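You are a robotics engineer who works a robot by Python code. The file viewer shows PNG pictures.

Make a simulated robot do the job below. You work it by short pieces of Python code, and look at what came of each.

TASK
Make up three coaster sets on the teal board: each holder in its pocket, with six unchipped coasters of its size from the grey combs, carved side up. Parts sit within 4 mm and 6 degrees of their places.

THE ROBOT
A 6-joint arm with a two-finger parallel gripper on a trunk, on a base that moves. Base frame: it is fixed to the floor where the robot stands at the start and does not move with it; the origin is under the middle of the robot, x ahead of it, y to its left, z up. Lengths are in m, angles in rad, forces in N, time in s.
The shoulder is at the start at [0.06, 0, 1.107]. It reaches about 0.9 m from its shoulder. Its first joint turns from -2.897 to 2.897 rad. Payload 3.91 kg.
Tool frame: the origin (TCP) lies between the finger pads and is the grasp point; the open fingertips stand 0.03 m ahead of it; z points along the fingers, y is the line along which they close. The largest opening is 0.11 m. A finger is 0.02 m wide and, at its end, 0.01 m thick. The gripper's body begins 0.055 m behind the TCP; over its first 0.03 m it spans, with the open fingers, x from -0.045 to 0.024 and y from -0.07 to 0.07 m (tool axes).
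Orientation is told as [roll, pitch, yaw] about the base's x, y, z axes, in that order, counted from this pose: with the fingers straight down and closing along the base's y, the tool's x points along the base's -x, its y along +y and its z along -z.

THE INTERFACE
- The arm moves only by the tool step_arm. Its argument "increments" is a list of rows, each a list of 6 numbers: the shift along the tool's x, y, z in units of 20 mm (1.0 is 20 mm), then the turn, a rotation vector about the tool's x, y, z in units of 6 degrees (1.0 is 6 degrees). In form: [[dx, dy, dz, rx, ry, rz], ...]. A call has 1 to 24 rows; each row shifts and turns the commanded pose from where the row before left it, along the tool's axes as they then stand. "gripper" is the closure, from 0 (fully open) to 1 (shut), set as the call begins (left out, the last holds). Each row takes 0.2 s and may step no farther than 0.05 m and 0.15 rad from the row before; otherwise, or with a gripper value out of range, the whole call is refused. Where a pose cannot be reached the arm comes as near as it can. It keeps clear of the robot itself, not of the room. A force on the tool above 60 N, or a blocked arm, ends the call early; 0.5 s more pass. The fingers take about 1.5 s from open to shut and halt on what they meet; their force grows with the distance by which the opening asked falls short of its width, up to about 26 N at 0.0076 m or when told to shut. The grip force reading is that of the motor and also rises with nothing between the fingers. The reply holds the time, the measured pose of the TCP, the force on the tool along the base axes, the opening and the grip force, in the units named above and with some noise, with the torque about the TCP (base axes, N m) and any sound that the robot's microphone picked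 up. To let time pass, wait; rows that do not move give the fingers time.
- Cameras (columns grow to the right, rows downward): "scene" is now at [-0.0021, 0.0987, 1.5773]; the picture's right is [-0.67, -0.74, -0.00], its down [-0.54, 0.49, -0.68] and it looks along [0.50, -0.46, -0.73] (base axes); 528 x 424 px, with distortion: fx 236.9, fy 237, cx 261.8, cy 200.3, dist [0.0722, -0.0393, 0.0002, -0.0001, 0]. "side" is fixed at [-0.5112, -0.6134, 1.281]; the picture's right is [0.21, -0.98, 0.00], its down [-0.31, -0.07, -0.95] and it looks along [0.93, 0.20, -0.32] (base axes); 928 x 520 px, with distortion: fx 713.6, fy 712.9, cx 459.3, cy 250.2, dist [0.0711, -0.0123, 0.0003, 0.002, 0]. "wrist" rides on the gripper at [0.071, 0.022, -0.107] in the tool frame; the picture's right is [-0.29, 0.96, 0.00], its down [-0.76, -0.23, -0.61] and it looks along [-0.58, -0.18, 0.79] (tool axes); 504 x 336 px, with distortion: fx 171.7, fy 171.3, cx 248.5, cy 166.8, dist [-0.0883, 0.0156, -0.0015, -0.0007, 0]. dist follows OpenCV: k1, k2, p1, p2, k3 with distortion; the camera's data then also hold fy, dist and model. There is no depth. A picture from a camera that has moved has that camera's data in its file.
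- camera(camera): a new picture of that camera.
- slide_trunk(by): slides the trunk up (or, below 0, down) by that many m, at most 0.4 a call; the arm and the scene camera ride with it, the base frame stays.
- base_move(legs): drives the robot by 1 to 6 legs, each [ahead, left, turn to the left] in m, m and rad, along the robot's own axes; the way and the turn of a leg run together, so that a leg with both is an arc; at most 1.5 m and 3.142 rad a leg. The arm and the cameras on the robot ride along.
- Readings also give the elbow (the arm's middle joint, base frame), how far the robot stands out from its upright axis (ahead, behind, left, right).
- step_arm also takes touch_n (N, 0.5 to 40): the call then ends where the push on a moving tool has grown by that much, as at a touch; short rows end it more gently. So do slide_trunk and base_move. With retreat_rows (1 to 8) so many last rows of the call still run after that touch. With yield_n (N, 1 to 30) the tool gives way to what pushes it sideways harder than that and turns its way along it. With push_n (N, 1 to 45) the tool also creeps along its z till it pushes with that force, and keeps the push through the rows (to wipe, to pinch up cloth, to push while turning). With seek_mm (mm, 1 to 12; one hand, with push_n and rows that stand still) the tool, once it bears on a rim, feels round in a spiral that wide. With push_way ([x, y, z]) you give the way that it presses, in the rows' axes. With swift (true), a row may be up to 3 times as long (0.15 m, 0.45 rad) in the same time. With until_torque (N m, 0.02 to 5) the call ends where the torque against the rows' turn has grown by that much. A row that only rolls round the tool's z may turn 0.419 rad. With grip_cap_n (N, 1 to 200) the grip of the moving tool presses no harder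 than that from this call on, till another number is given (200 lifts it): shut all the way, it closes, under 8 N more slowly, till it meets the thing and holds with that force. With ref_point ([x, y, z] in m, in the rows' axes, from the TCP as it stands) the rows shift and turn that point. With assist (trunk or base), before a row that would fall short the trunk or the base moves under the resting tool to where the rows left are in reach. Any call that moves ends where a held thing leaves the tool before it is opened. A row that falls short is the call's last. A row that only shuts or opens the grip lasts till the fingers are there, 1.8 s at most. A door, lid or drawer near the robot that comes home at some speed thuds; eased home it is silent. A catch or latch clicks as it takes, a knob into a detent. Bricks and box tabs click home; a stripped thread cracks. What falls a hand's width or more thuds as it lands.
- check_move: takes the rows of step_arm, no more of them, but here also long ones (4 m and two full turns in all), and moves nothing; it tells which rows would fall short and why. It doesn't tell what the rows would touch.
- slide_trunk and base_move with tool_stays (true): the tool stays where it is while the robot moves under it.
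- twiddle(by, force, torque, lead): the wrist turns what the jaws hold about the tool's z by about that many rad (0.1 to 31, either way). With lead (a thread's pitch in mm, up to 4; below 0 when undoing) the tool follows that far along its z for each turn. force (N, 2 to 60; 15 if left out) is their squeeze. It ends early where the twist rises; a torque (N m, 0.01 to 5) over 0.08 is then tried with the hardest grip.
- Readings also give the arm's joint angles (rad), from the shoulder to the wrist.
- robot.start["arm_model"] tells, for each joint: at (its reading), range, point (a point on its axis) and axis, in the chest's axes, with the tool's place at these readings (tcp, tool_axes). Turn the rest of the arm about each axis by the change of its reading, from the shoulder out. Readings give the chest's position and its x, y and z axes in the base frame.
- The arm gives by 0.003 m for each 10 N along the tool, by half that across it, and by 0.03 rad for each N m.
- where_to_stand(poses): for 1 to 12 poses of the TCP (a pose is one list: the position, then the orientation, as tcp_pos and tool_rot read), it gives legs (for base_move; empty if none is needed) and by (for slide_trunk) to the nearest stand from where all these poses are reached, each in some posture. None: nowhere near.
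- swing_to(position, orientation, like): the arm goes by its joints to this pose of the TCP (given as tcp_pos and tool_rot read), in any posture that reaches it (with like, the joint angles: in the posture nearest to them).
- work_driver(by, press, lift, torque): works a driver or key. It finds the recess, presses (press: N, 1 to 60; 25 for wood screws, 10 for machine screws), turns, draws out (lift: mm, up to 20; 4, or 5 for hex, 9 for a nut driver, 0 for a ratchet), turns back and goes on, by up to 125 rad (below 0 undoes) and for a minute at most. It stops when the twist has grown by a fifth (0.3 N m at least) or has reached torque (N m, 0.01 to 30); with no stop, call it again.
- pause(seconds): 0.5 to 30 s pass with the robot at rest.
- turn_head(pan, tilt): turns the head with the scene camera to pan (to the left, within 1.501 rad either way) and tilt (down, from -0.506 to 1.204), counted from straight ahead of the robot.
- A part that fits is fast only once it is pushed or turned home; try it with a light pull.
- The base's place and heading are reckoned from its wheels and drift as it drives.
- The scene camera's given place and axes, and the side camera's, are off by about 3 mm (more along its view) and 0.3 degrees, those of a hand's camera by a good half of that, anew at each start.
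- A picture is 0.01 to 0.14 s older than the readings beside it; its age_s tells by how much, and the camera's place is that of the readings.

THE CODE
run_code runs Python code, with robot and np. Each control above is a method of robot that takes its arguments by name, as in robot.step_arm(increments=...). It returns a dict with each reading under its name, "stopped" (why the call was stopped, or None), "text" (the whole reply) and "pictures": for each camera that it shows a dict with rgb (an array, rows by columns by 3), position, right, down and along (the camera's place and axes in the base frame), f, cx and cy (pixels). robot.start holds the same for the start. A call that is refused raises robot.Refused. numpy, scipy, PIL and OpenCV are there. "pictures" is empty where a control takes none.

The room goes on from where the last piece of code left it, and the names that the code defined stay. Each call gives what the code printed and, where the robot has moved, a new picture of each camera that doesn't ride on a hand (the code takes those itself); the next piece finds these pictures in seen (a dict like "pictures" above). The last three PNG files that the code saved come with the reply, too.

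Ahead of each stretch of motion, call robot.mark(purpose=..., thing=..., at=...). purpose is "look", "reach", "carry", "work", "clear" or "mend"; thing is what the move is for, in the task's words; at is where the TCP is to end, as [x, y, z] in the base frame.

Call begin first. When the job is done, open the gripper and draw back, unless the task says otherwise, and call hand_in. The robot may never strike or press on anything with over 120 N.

Request:
begin()

```text
The code runs in /workdir/runs/start0.
t: 0.0
tcp_pos: [-0.0977, -0.3759, 1.1422]
tool_rot: [0.0, 0.0, -0.001]
wrist_force: [-0.1, -0.3, -0.2]
ft_torque: [-0.02, 0.01, -0.03]
finger_gap: 0.1099
gripper_force: 0.0
joint angles: [1.969, 0.328, 0.0, 1.497, 0.0, 1.316, -1.969]
elbow: [0.025, -0.0832, 1.4623]
trunk travel left (down, up): [-0.547, 0.043]
robot x, y, heading: [0.0011, 0.0018, 0.006]
stands out: [0.296, 0.296, 0.296, 0.445]
chest position: [-0.0014, -0.0006, 1.1061]
chest axes: [[1.0, 0.0, 0.0006], [0.0, 1.0, 0.0003], [-0.0006, -0.0003, 1.0]]
head pan, tilt: [-0.738, 0.82]
at 0 s; pictures: scene, side
```

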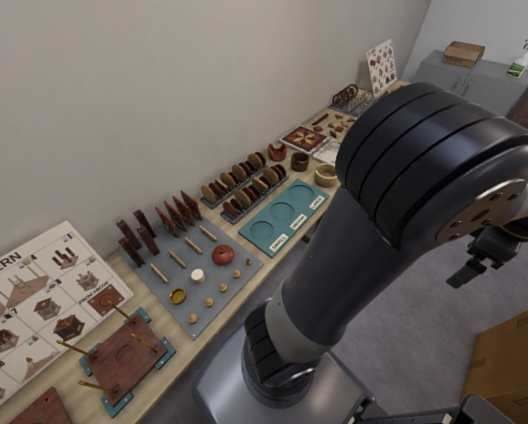

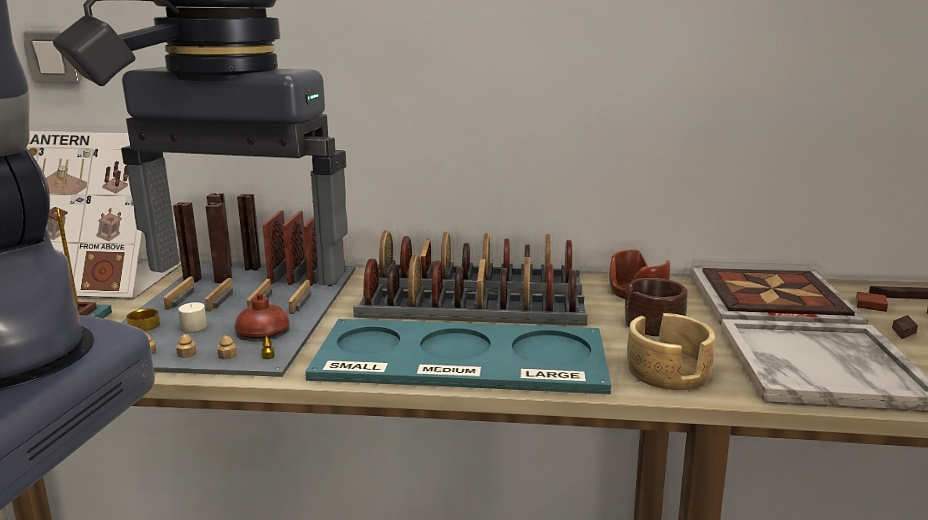

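```python
import cv2, json, os
from PIL import Image
s=robot.start
for k,v in s.items():
    if k!='pictures': print(k, v if k!='text' else '')
for k,p in s['pictures'].items():
    print(k,{a:b for a,b in p.items() if a!='rgb'})
def save(img,name,box=None,sc=1):
    if box: img=img[box[1]:box[3],box[0]:box[2]]
    if sc!=1: img=cv2.resize(img,None,fx=sc,fy=sc,interpolation=cv2.INTER_CUBIC)
    Image.fromarray(img).save(name)
save(s['pictures']['side']['rgb'],'a.png',(290,210,740,410),3.5)
save(s['pictures']['scene']['rgb'],'b.png',(180,120,360,270),6)
w=robot.camera(camera='wrist')
print(w.keys())
p=w['pictures']['wrist'];print({a:b for a,b in p.items() if a!='rgb'})
save(p['rgb'],'c.png',None,2)
```

```text
stopped None
text 
t 0.0
tcp_pos [-0.0977, -0.3759, 1.1422]
tool_rot [0.0, 0.0, -0.001]
wrist_force [-0.1, -0.3, -0.2]
ft_torque [-0.02, 0.01, -0.03]
finger_gap 0.1099
gripper_force 0.0
joint angles [1.969, 0.328, 0.0, 1.497, 0.0, 1.316, -1.969]
elbow [0.025, -0.0832, 1.4623]
trunk travel left (down, up) [-0.547, 0.043]
robot x, y, heading [0.0011, 0.0018, 0.006]
stands out [0.296, 0.296, 0.296, 0.445]
chest position [-0.0014, -0.0006, 1.1061]
chest axes [[1.0, 0.0, 0.0006], [0.0, 1.0, 0.0003], [-0.0006, -0.0003, 1.0]]
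head pan, tilt [-0.738, 0.82]
arm_model {'at': [1.96873, 0.32812, 0.0, 1.49679, 0.0, 1.3165, -1.96873], 'range': [[-2.86234, 2.86234], [-1.46608, 2.05949], [0.0, 0.0], [0.03491, 2.6529], [-2.86234, 2.86234], [-2.00713, 2.00713], [-3.00197, 3.00197]], 'point': [[0.0606, 0.0003, -0.1655], [0.0607, 0.0003, 0.0001], [0.0471, -0.0321, 0.1035], [0.0264, -0.0815, 0.3544], [-0.011, -0.1705, 0.2984], [-0.0967, -0.3744, 0.2411], [-0.0968, -0.3744, 0.1711]], 'axis': [[-0.0006, -0.0003, -1.0], [0.9219, -0.3875, -0.0004], [0.0, 0.0, 0.0], [0.9219, -0.3875, -0.0004], [-0.3752, -0.8923, -0.2509], [0.9219, -0.3875, -0.0005], [-0.0007, -0.0003, -1.0]], 'slides': [False, False, False, False, False, False, False], 'tcp': [-0.0969, -0.3744, 0.0361], 'tool_axes': [[-1.0, 0.0, 0.0007], [0.0, 1.0, -0.0003], [-0.0007, -0.0003, -1.0]]}
scene {'position': array([-0.0021,  0.0987,  1.5773]), 'right': array([-6.735e-01, -7.391e-01, -6.000e-04]), 'down': array([-0.5403,  0.493 , -0.6819]), 'along': array([ 0.5044, -0.459 , -0.7314]), 'f': 236.9, 'cx': 261.8, 'cy': 200.3, 'fy': 237.0, 'dist': array([ 0.0722, -0.0393,  0.0002, -0.0001,  0.    ]), 'model': 'radial', 'age_s': 0.014}
wrist {'position': array([-0.1697, -0.3525,  1.2493]), 'right': array([2.896e-01, 9.572e-01, 7.000e-04]), 'down': array([ 0.7594, -0.2302,  0.6086]), 'along': array([ 0.5827, -0.1757, -0.7935]), 'f': 171.7, 'cx': 248.5, 'cy': 166.8, 'fy': 171.3, 'dist': array([-0.0883,  0.0156, -0.0015, -0.0007,  0.    ]), 'model': 'radial', 'age_s': 0.018}
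side {'position': array([-0.5112, -0.6134,  1.281 ]), 'right': array([ 0.2133, -0.977 ,  0.    ]), 'down': array([-0.3141, -0.0686, -0.9469]), 'along': array([ 0.9251,  0.202 , -0.3215]), 'f': 713.6, 'cx': 459.3, 'cy': 250.2, 'fy': 712.9, 'dist': array([ 0.0711, -0.0123,  0.0003,  0.002 ,  0.    ]), 'model': 'radial', 'age_s': 0.111}
dict_keys(['stopped', 'text', 'taken', 'pictures'])
{'position': array([-0.1697, -0.3525,  1.2493]), 'right': array([2.896e-01, 9.572e-01, 7.000e-04]), 'down': array([ 0.7594, -0.2302,  0.6086]), 'along': array([ 0.5827, -0.1757, -0.7935]), 'f': 171.7, 'cx': 248.5, 'cy': 166.8, 'fy': 171.3, 'dist': array([-0.0883,  0.0156, -0.0015, -0.0007,  0.    ]), 'model': 'radial', 'age_s': 0.018}
at 0 s; pictures: a.png, b.png, c.png
```

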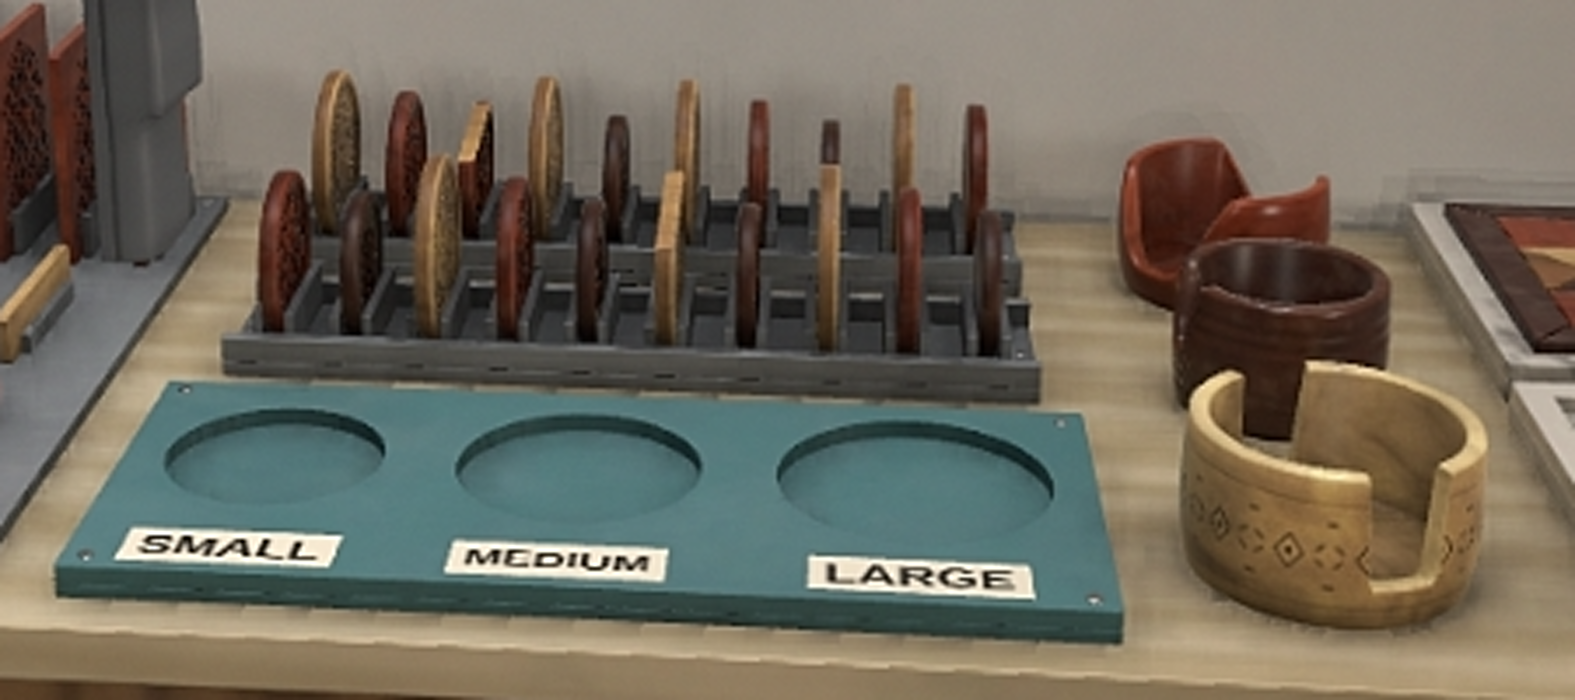

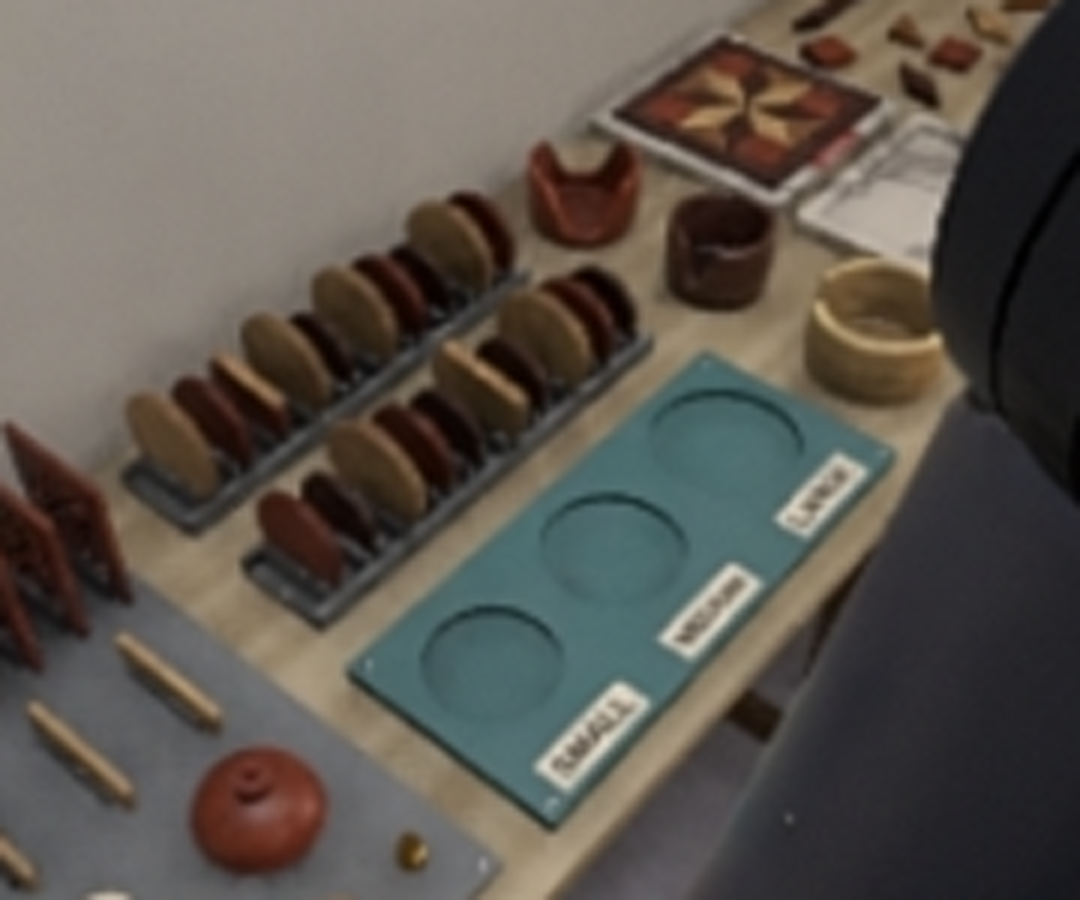

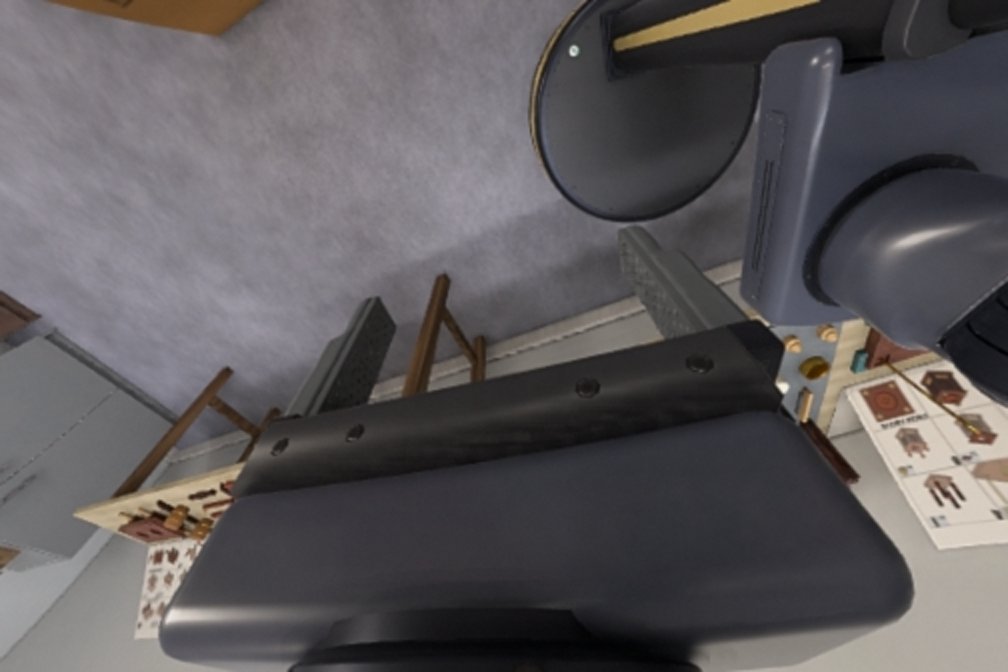

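```python
np.set_printoptions(precision=4,suppress=True,linewidth=150)
def K(p): return np.array([[p['f'],0,p['cx']],[0,p['fy'],p['cy']],[0,0,1.]])
def Rc(p):
    M=np.array([p['right'],p['down'],p['along']],float)
    U,_,Vt=np.linalg.svd(M); return U@Vt
def ray(p,uv):
    uv=np.array(uv,float).reshape(-1,1,2)
    n=cv2.undistortPointsIter(uv,K(p),np.array(p['dist'],float),None,None,(3,100,1e-9)).reshape(-1,2)
    d=np.c_[n,np.ones(len(n))]@Rc(p)
    d/=np.linalg.norm(d,axis=1)[:,None]
    return d if len(d)>1 else d[0]
def proj(p,X):
    X=np.array(X,float).reshape(-1,3)
    c=(X-p['position'])@Rc(p).T
    uv,_=cv2.projectPoints(c,np.zeros(3),np.zeros(3),K(p),np.array(p['dist'],float))
    uv=uv.reshape(-1,2); return uv if len(uv)>1 else uv[0]
def onz(p,uv,z):
    d=ray(p,uv); o=p['position']
    t=(z-o[2])/d[...,2]
    return o+d*np.asarray(t)[...,None]
def tri(*obs):
    A=np.zeros((3,3));b=np.zeros(3)
    for p,uv in obs:
        d=ray(p,uv);M=np.eye(3)-np.outer(d,d);A+=M;b+=M@p['position']
    X=np.linalg.solve(A,b)
    return X,[np.round(proj(p,X)-np.array(uv),1) for p,uv in obs]
def avg(cam,n=12):
    ps=[robot.camera(camera=cam)['pictures'][cam] for i in range(n)]
    p=dict(ps[-1]); p['rgb']=np.mean([q['rgb'].astype(float) for q in ps],0).round().astype(np.uint8); return p
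S0=avg('side');C0=avg('scene')
sd=lambda u,v:(290+(u+.5)/3.5-.5,210+(v+.5)/3.5-.5)
sc=lambda u,v:(180+(u+.5)/6-.5,120+(v+.5)/6-.5)
for n,a,b in [('scr BL',(184,389),(369,664)),('scr FL',(85,554),(551,805)),('scr BR',(1060,424),(706,366)),('scr FR',(1094,599),(881,457)),
   ('S',(275,457),(492,663)),('M',(579,469),(614,549)),('L',(915,482),(727,443)),('combFL',(223,338),(320,612)),('combFR',(1040,364),(652,338))]:
    print(n,*tri((S0,sd(*a)),(C0,sc(*b))))
def gam(img,g=0.6): return (255*(img/255.)**g).astype(np.uint8)
save(gam(S0['rgb']),'a.png',(350,220,480,330),11)
save(gam(S0['rgb']),'b.png',(470,220,600,330),11)
save(gam(S0['rgb']),'c.png',(595,240,730,395),8)
```

```text
scr BL [ 0.4609 -0.2119  0.8119] [array([ 0.3, -0.3]), array([-0. ,  0.2])]
scr FL [ 0.3067 -0.2296  0.8103] [array([-0.3,  0.3]), array([ 0. , -0.2])]
scr BR [ 0.5102 -0.5984  0.8089] [array([-0.7,  0.9]), array([ 0.1, -0.4])]
scr FR [ 0.3532 -0.6171  0.8106] [array([-0.8,  0.9]), array([ 0.1, -0.3])]
S [ 0.4083 -0.2734  0.8093] [array([ 0.3, -0.3]), array([-0. ,  0.2])]
M [ 0.4229 -0.4033  0.81  ] [array([ 0.2, -0.2]), array([-0. ,  0.1])]
L [ 0.4396 -0.5426  0.8102] [array([-0.2,  0.2]), array([ 0. , -0.1])]
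combFL [ 0.5133 -0.2121  0.8157] [array([ 0.7, -0.7]), array([-0. ,  0.4])]
combFR [ 0.5589 -0.5868  0.8149] [array([-1. ,  1.2]), array([ 0.1, -0.5])]
at 0 s; pictures: a.png, b.png, c.png
```

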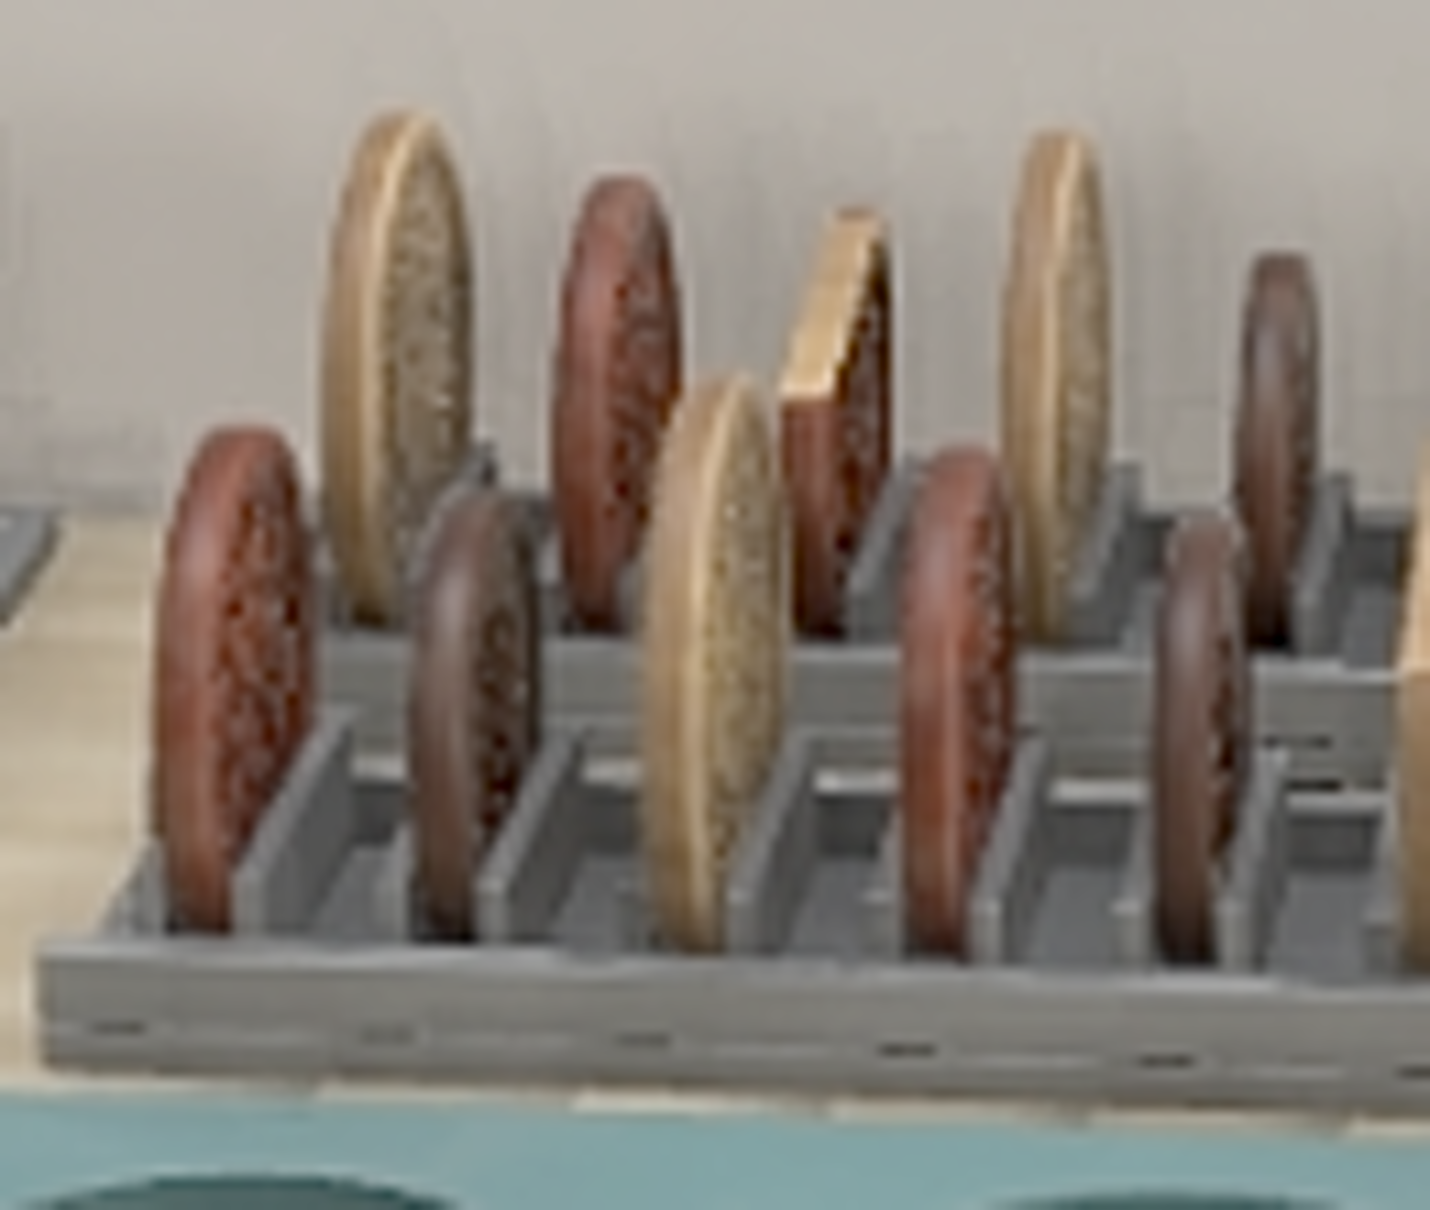

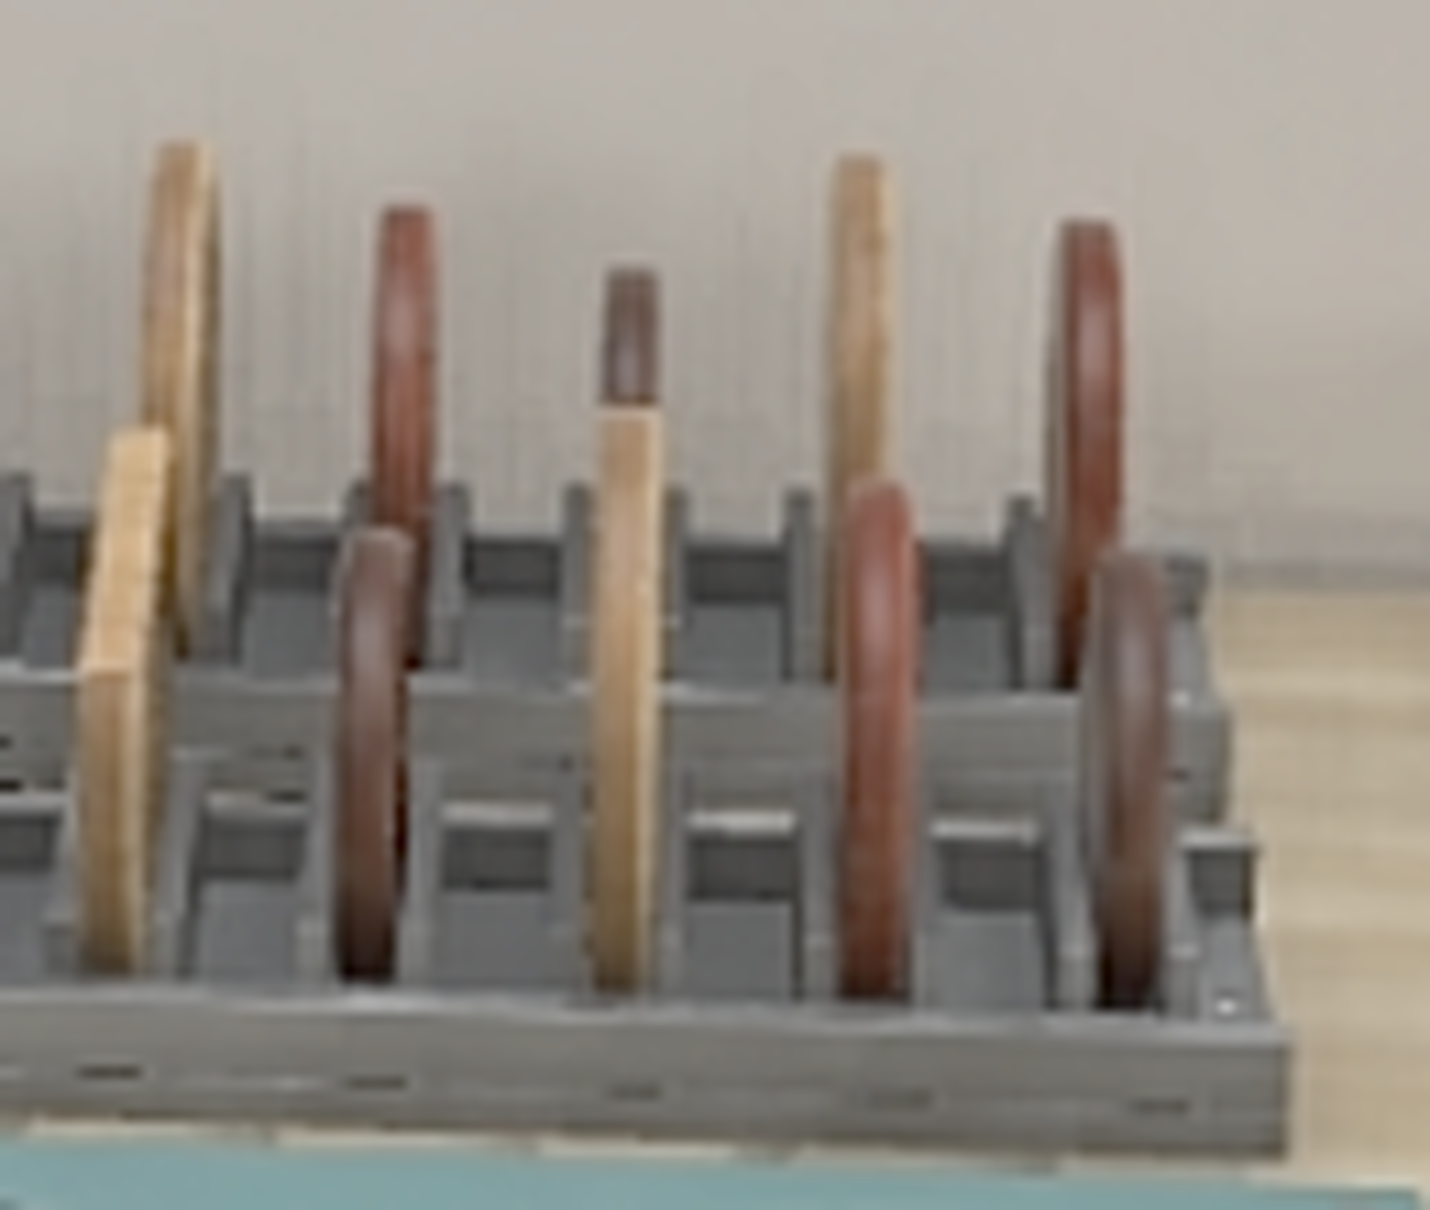

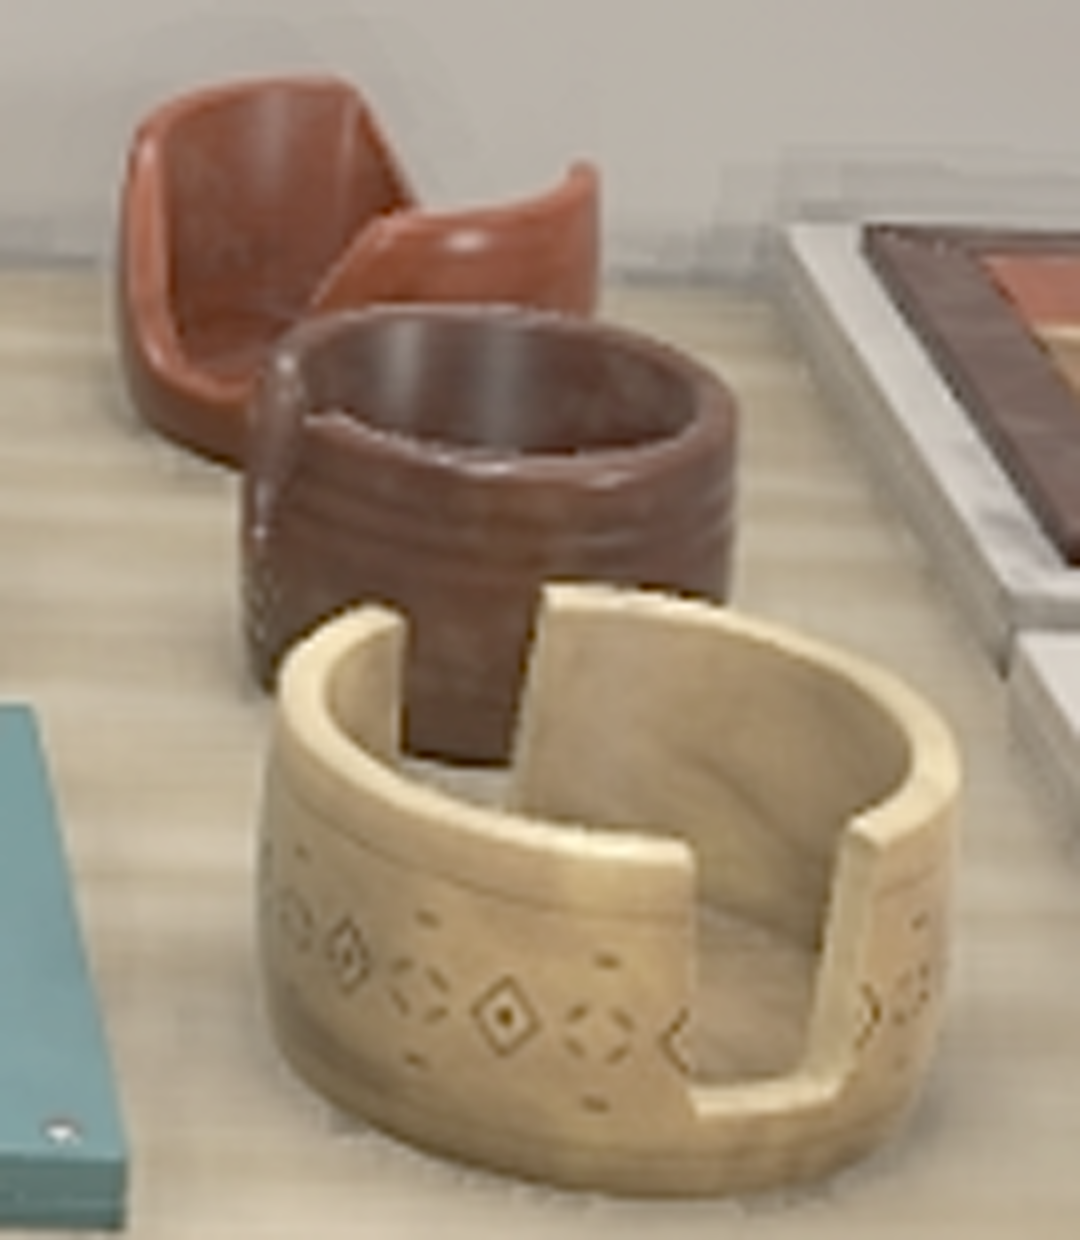

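```python
from scipy.optimize import least_squares
from scipy.spatial.transform import Rotation as Rot
TH=np.radians(7.0); O=np.array([0.4229,-0.4033,0.])
RT=Rot.from_euler('z',TH).as_matrix()
def T2B(X): return np.array(X,float)@RT.T+O
def B2T(X): return (np.array(X,float)-O)@RT
def unz(box,sc_): return lambda u,v:(box[0]+(u+.5)/sc_-.5,box[1]+(v+.5)/sc_-.5)
fa=unz((350,220),11);fb=unz((470,220),11);fc=unz((595,240),8)
print('table edge',B2T(onz(S0,[sd(50,628),sd(1000,665),sd(1500,692)],0.80)))
print('board',B2T(onz(S0,[sd(56,567),sd(1123,611),sd(1083,414),sd(167,381)],0.81)))
for z in (0.798,0.80,0.802): print('board bottom',z,B2T(onz(S0,[sd(57,596),sd(1122,642)],z)))
print('pockets',B2T(onz(S0,[sd(164,462),sd(385,452),sd(455,470),sd(703,467),sd(777,476),sd(1054,488)],0.81)))
# tops of coasters
side_top={'F1':fa(245,425),'F2':fa(485,497),'F3':fa(735,372),'F4':fa(965,447),'F5':fa(1210,512),'F7':fb(380,527),'F8':fb(632,405),'F9':fb(880,480),'F10':fb(1130,548),
'B1':fa(405,110),'B2':fa(622,173),'B4':fa(1062,128),'B5':fa(1282,252),'B6':fb(185,140),'B7':fb(407,203),'B8':fb(632,266),'B9':fb(860,153),'B10':fb(1088,218)}
print('comb front',B2T(onz(S0,[fa(38,1066),fb(1286,1157)],0.80)))
print('comb back',B2T(onz(S0,[fb(1226,815)],0.80)))
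save(gam(C0['rgb']),'a.png',(195,145,295,230),13)
save(gam(C0['rgb']),'b.png',(260,135,345,195),15)
```

```text
table edge [[-0.1329  0.189   0.8   ]
 [-0.1267 -0.1683  0.8   ]
 [-0.1261 -0.3453  0.8   ]]
board [[-0.104   0.1948  0.81  ]
 [-0.0997 -0.215   0.81  ]
 [ 0.0754 -0.2163  0.81  ]
 [ 0.072   0.1965  0.81  ]]
board bottom 0.798 [[-0.1052  0.1948  0.798 ]
 [-0.1017 -0.2151  0.798 ]]
board bottom 0.8 [[-0.1087  0.1936  0.8   ]
 [-0.1052 -0.2146  0.8   ]]
board bottom 0.802 [[-0.1122  0.1924  0.802 ]
 [-0.1087 -0.2141  0.802 ]]
pockets [[-0.01    0.1766  0.81  ]
 [ 0.0079  0.0847  0.81  ]
 [-0.0065  0.0523  0.81  ]
 [ 0.0061 -0.0519  0.81  ]
 [ 0.0006 -0.0832  0.81  ]
 [ 0.0009 -0.1977  0.81  ]]
comb front [[ 0.104   0.1792  0.8   ]
 [ 0.1074 -0.2001  0.8   ]]
comb back [ 0.2391 -0.2004  0.8   ]
at 0 s; pictures: a.png, b.png
```

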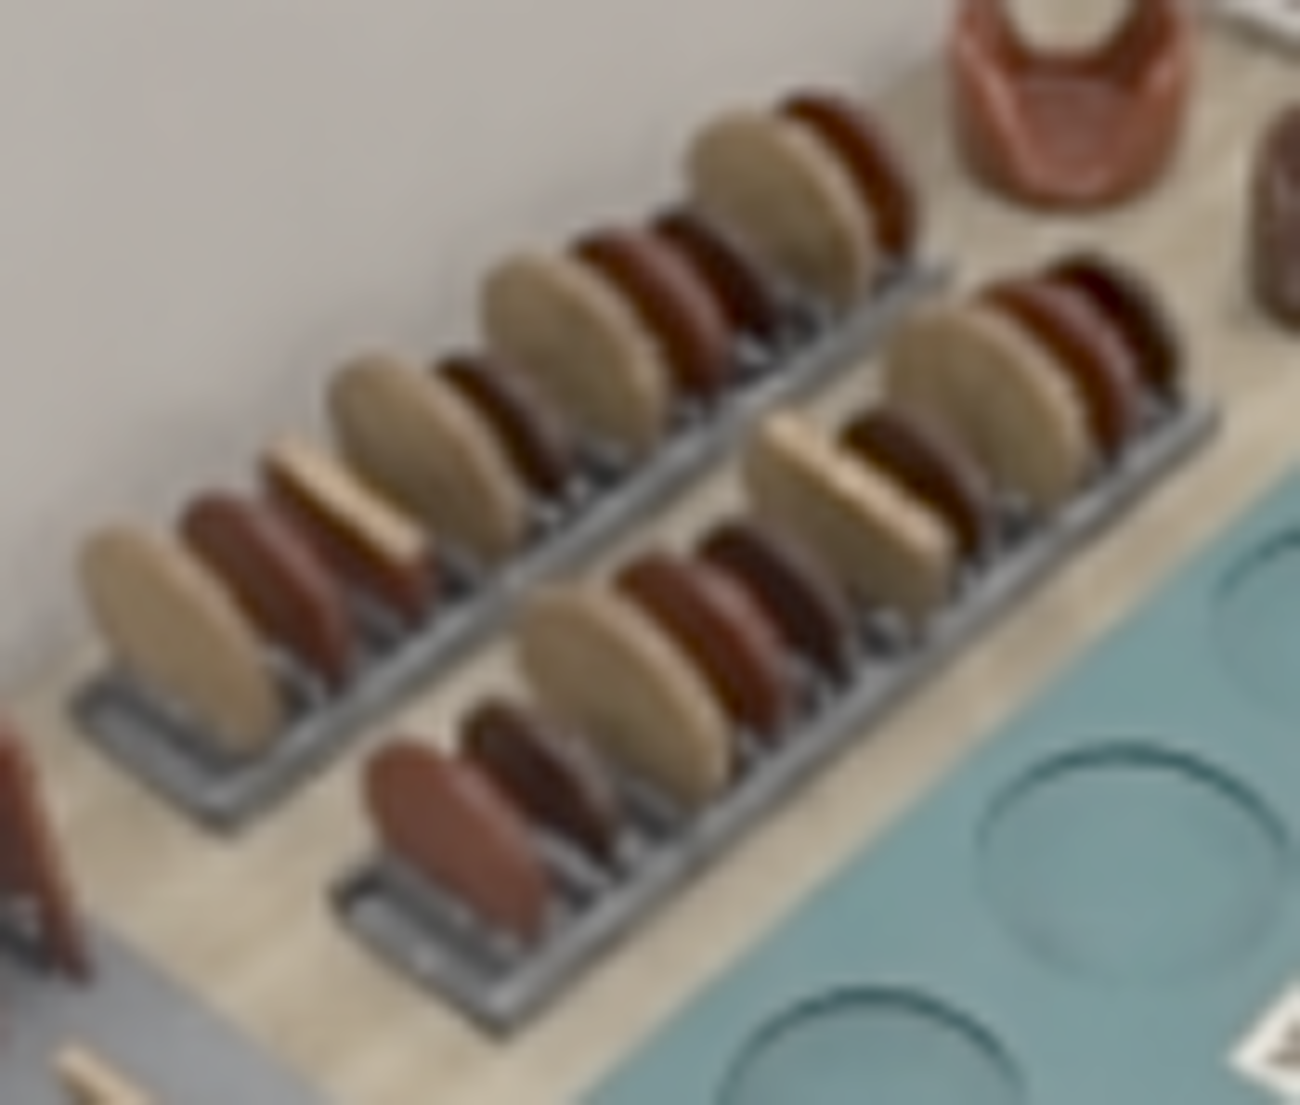

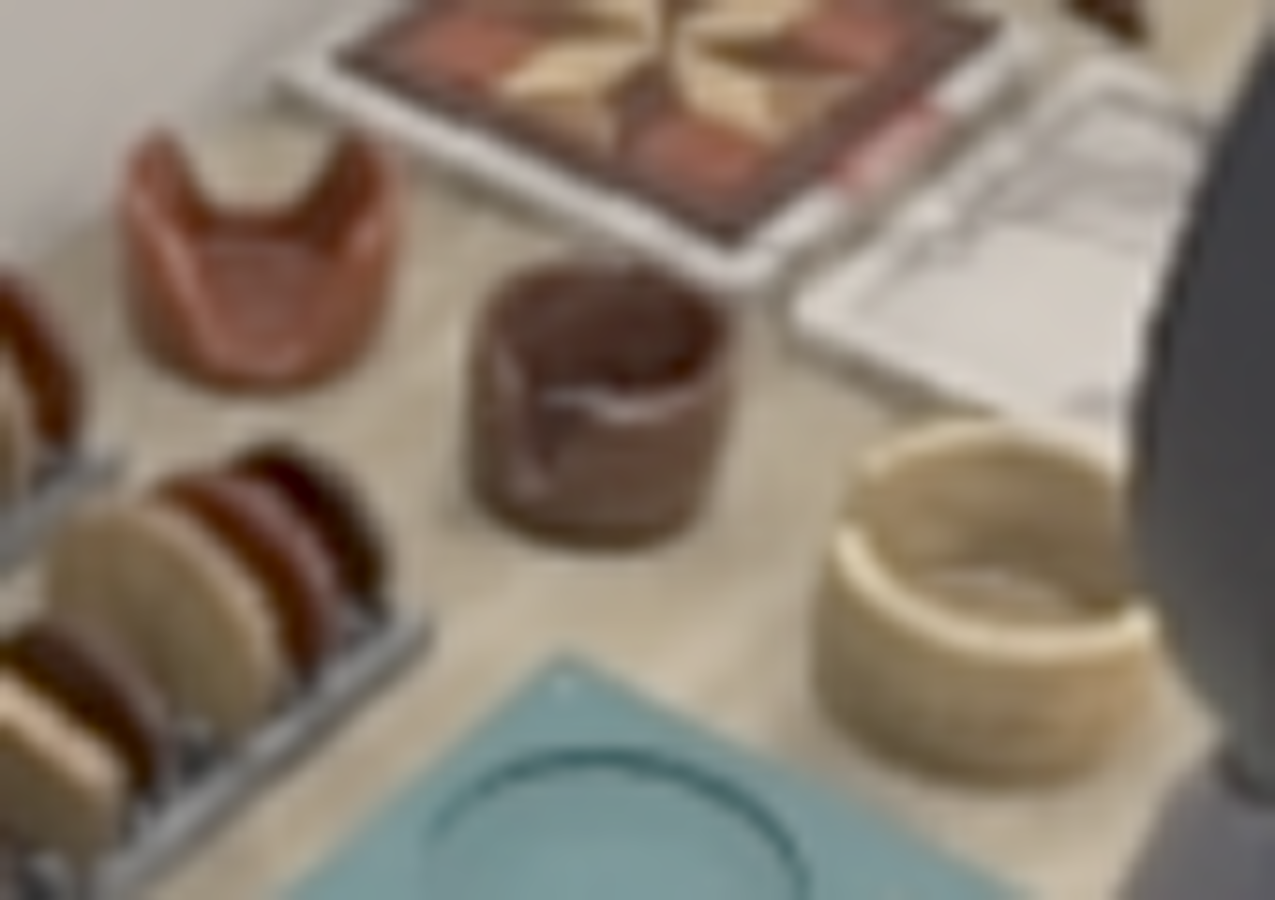

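```python
fs=unz((260,135),15); fq=unz((195,145),13)
def circ(c,r,z,n=360):
    a=np.linspace(0,2*np.pi,n,endpoint=False)
    return np.c_[c[0]+r*np.cos(a),c[1]+r*np.sin(a),np.full(n,z)]
def dist_curve(uv,pts):
    pts=np.array(pts,float).reshape(-1,2)
    a=uv;b=np.roll(uv,-1,0);ab=b-a
    t=np.clip(((pts[:,None]-a)*ab).sum(2)/((ab*ab).sum(1)+1e-12),0,1)
    d=np.linalg.norm(pts[:,None]-(a+t[...,None]*ab),axis=2)
    return d.min(1)
def fit_h(obs,x0):
    def f(x):
        r=[]
        for p,kind,pts in obs:
            rr,z={'to':(x[2],x[4]),'ti':(x[3],x[4]),'bo':(x[5],0.799)}[kind]
            r+=list(dist_curve(proj(p,T2B(circ(x[:2],rr,z))),pts))
        return np.r_[r,(x[5]-x[2])*200]
    s=least_squares(f,x0,x_scale=0.01);return s.x,np.abs(s.fun).mean()
L=fit_h([(S0,'to',[fc(*q) for q in [(280,690),(310,640),(370,605),(600,585),(750,612),(880,675),(958,770),(925,822),(600,868),(450,835),(330,765)]]),
 (S0,'ti',[fc(*q) for q in [(328,690),(360,642),(600,612),(750,642),(870,700),(915,765),(880,805),(620,838),(470,805),(370,745)]]),
 (S0,'bo',[fc(*q) for q in [(300,1065),(400,1140),(520,1182),(650,1195),(780,1175),(880,1115)]]),
 (C0,'to',[fs(*q) for q in [(900,438),(980,418),(1060,425),(833,540),(880,610),(960,650),(1050,662),(1130,645)]]),
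 (C0,'bo',[fs(*q) for q in [(830,690),(900,755),(1000,785),(1080,775)]])],[-0.04,-0.3,0.055,0.048,0.86,0.053])
D=fit_h([(S0,'to',[fc(*q) for q in [(330,315),(440,303),(560,312),(680,350),(737,410),(680,468),(540,482),(400,455)]]),
 (S0,'ti',[fc(*q) for q in [(350,335),(440,322),(560,333),(660,365),(697,412),(650,445),(520,452),(400,430)]]),
 (C0,'to',[fs(*q) for q in [(510,280),(600,255),(690,275),(735,340),(690,405),(610,420)]]),
 (C0,'bo',[fs(*q) for q in [(490,505),(550,542),(620,550),(690,520)]]),(S0,'bo',[fc(470,765),fc(262,690)])],[0.1,-0.3,0.045,0.038,0.86,0.044])
M=fit_h([(S0,'to',[fc(*q) for q in [(135,135),(200,90),(320,74),(598,175),(520,222),(420,228)]]),
 (C0,'to',[fs(*q) for q in [(120,190),(150,130),(360,135),(398,200)]]),
 (C0,'bo',[fs(*q) for q in [(150,345),(200,380),(265,395),(330,380),(375,335)]]),(S0,'bo',[fc(140,420),fc(230,468)])],[0.25,-0.28,0.05,0.043,0.86,0.049])
print(L,D,M,sep='\n')
print('L notch',B2T(onz(S0,[fc(690,868),fc(868,840),fc(685,840),fc(848,820),fc(372,605),fc(403,622),fc(552,585),fc(545,612)],L[0][4])))
for n,a,b in [('F1',side_top['F1'],0.15),('B1',side_top['B1'],0.27)]: pass
def vcirc(u,v,z,r,n=180):
    a=np.linspace(0,2*np.pi,n,endpoint=False)
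    return np.c_[u+r*np.cos(a),np.full(n,v),z+r*np.sin(a)]
def fit_c(sp,cp,x0,t=0.008):
    def f(x):
        r=[]
        for p,pts in ((S0,sp),(C0,cp)):
            uv=proj(p,T2B(np.r_[vcirc(x[0],x[1]-t/2,x[2],x[3]),vcirc(x[0],x[1]+t/2,x[2],x[3])]))
            from scipy.spatial import ConvexHull
            r+=list(dist_curve(uv[ConvexHull(uv).vertices],pts))
        return r
    s=least_squares(f,x0,x_scale=0.01);return s.x,np.abs(s.fun).mean()
print('F1',fit_c([fa(*q) for q in [(245,425),(185,490),(157,620),(153,780),(165,900),(300,500),(318,640)]],[fq(*q) for q in [(400,738),(362,775),(385,845),(450,915),(520,950),(553,900),(510,815),(455,762)]],[0.15,0.15,0.845,0.04]))
print('B1',fit_c([fa(*q) for q in [(405,110),(345,190),(325,330),(322,480),(335,590),(455,180),(473,330)]],[fq(*q) for q in [(115,523),(78,560),(105,640),(170,715),(245,758),(280,710),(235,610),(175,548)]],[0.27,0.15,0.85,0.045]))
print('F3',fit_c([fa(*q) for q in [(735,372),(665,450),(643,600),(640,780),(652,920),(775,430),(792,600)]],[fq(*q) for q in [(570,588),(520,630),(550,705),(620,770),(690,805),(732,750),(690,665),(635,612)]],[0.15,0.08,0.85,0.045]))
print('F2',fit_c([fa(*q) for q in [(485,497),(425,570),(410,700),(413,880),(535,560),(542,680)]],[fq(*q) for q in [(495,700),(460,730),(570,755),(615,820),(600,865)]],[0.15,0.12,0.84,0.035]))
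print('B9',fit_c([fb(*q) for q in [(860,153),(833,250),(828,450),(890,250),(890,420)]],[fq(*q) for q in [(735,110),(688,160),(720,225),(850,305),(872,250),(830,170),(785,125)]],[0.27,-0.13,0.85,0.045]))
print('F8',fit_c([fb(*q) for q in [(632,405),(598,500),(592,800),(663,500),(660,800)]],[fq(*q) for q in [(945,305),(888,355),(925,425),(1050,510),(1090,455),(1050,370),(1000,325)]],[0.15,-0.1,0.85,0.045]))
```

```text
(array([-0.0329, -0.3   ,  0.0557,  0.0471,  0.8617,  0.0499]), np.float64(0.47649495058565405))
(array([ 0.1248, -0.3073,  0.0451,  0.0362,  0.8605,  0.0436]), np.float64(0.4196340037131016))
(array([ 0.2667, -0.3015,  0.0492, -5.609 ,  0.86  ,  0.0462]), np.float64(0.3779806573639129))
L notch [[-0.0887 -0.3018  0.8617]
 [-0.0753 -0.3323  0.8617]
 [-0.0785 -0.303   0.8617]
 [-0.0681 -0.3308  0.8617]
 [ 0.0122 -0.2665  0.8617]
 [ 0.0052 -0.2709  0.8617]
 [ 0.0246 -0.2999  0.8617]
 [ 0.0122 -0.2965  0.8617]]
F1 (array([0.1495, 0.1572, 0.8448, 0.0388]), np.float64(0.2672086751175969))
B1 (array([0.28  , 0.157 , 0.8499, 0.0441]), np.float64(0.15697264576689599))
F3 (array([0.1467, 0.0827, 0.8533, 0.0426]), np.float64(0.45328907673767266))
F2 (array([0.1526, 0.1208, 0.8394, 0.033 ]), np.float64(0.2527671328984025))
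B9 (array([ 0.275 , -0.1351,  0.857 ,  0.0409]), np.float64(1.1472713276150595))
F8 (array([ 0.1473, -0.1031,  0.8552,  0.0407]), np.float64(0.47000487689513326))
at 0 s; pictures: none, as the robot has not moved
```

```python
AM=robot.start['arm_model']
IDX=[0,1,3,4,5,6]
q0=np.array(AM['at'])[IDX]; PT=np.array(AM['point'])[IDX]; AX=np.array(AM['axis'])[IDX]; AX/=np.linalg.norm(AX,axis=1)[:,None]
RNG=np.array(AM['range'])[IDX]
R0=np.array(AM['tool_axes']).T; U_,_,V_=np.linalg.svd(R0);R0=U_@V_; P0=np.array(AM['tcp'])
def fk(q,full=False):
    R=np.eye(3);t=np.zeros(3);pts=[];axs=[]
    for i in range(6):
        pts.append(R@PT[i]+t);axs.append(R@AX[i])
        Ri=Rot.from_rotvec(AX[i]*(q[i]-q0[i])).as_matrix()
        t=t+R@(PT[i]-Ri@PT[i]);R=R@Ri
    if full: return R@P0+t,R@R0,np.array(pts),np.array(axs)
    return R@P0+t,R@R0
def ik(p,R,q,n=40):
    q=np.array(q,float)
    for k in range(n):
        pp,RR,pts,axs=fk(q,True)
        e=np.r_[p-pp,0.3*Rot.from_matrix(R@RR.T).as_rotvec()]
        if np.linalg.norm(e)<1e-5:break
        J=np.r_[np.cross(axs,pp-pts).T,0.3*axs.T]
        dq=J.T@np.linalg.solve(J@J.T+1e-5*np.eye(6),e)
        q+=dq*min(1,0.4/np.abs(dq).max())
    return q,np.linalg.norm(e)
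REF=np.diag([-1.,1,-1])
def rot2R(r): return Rot.from_euler('xyz',r).as_matrix()@REF
def R2rot(R): return Rot.from_matrix(R@REF.T).as_euler('xyz')
def Rzy(z,y):
    z=np.array(z,float);z/=np.linalg.norm(z);y=np.array(y,float);y-=z*(y@z);y/=np.linalg.norm(y);return np.c_[np.cross(y,z),y,z]
print(fk(np.zeros(6),True))
r=robot.check_move(increments=[[-10,0,5,0,0,0]]);print(r)
r=robot.where_to_stand(poses=[list(T2B([0.267,-0.30,0.87]))+[0,0,0],list(T2B([-0.03,-0.30,0.87]))+[0,0,0]]);print(r)
save(gam(S0['rgb']),'a.png',(0,0,400,520),2.5)
save(gam(C0['rgb']),'b.png',None,2.5)
```

```text
(array([0.0613, 0.0006, 0.9051]), array([[ 1.    ,  0.    ,  0.0007],
       [-0.    ,  1.    ,  0.0002],
       [-0.0007, -0.0002,  1.    ]]), array([[ 0.0606,  0.0003, -0.1655],
       [ 0.0607,  0.0004,  0.0001],
       [ 0.0309,  0.0004,  0.3641],
       [ 0.061 ,  0.0005,  0.4716],
       [ 0.0611,  0.0005,  0.7001],
       [ 0.0612,  0.0005,  0.7701]]), array([[-0.0006, -0.0003, -1.    ],
       [-0.    ,  1.    , -0.0003],
       [-0.    ,  1.    , -0.0003],
       [ 0.0006,  0.0002,  1.    ],
       [ 0.0001,  1.    , -0.0002],
       [ 0.0007,  0.0002,  1.    ]]))
{'stopped': None, 'text': 'every row is in reach', 'every row is in reach': '', 'pictures': {}}
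{'stopped': None, 'text': 'legs: [[0.225, -0.375, 0.0]]\nby: 0.0', 'legs': [[0.225, -0.375, 0.0]], 'by': 0.0, 'pictures': {}}
at 0 s; pictures: scene, side, a.png, b.png
```

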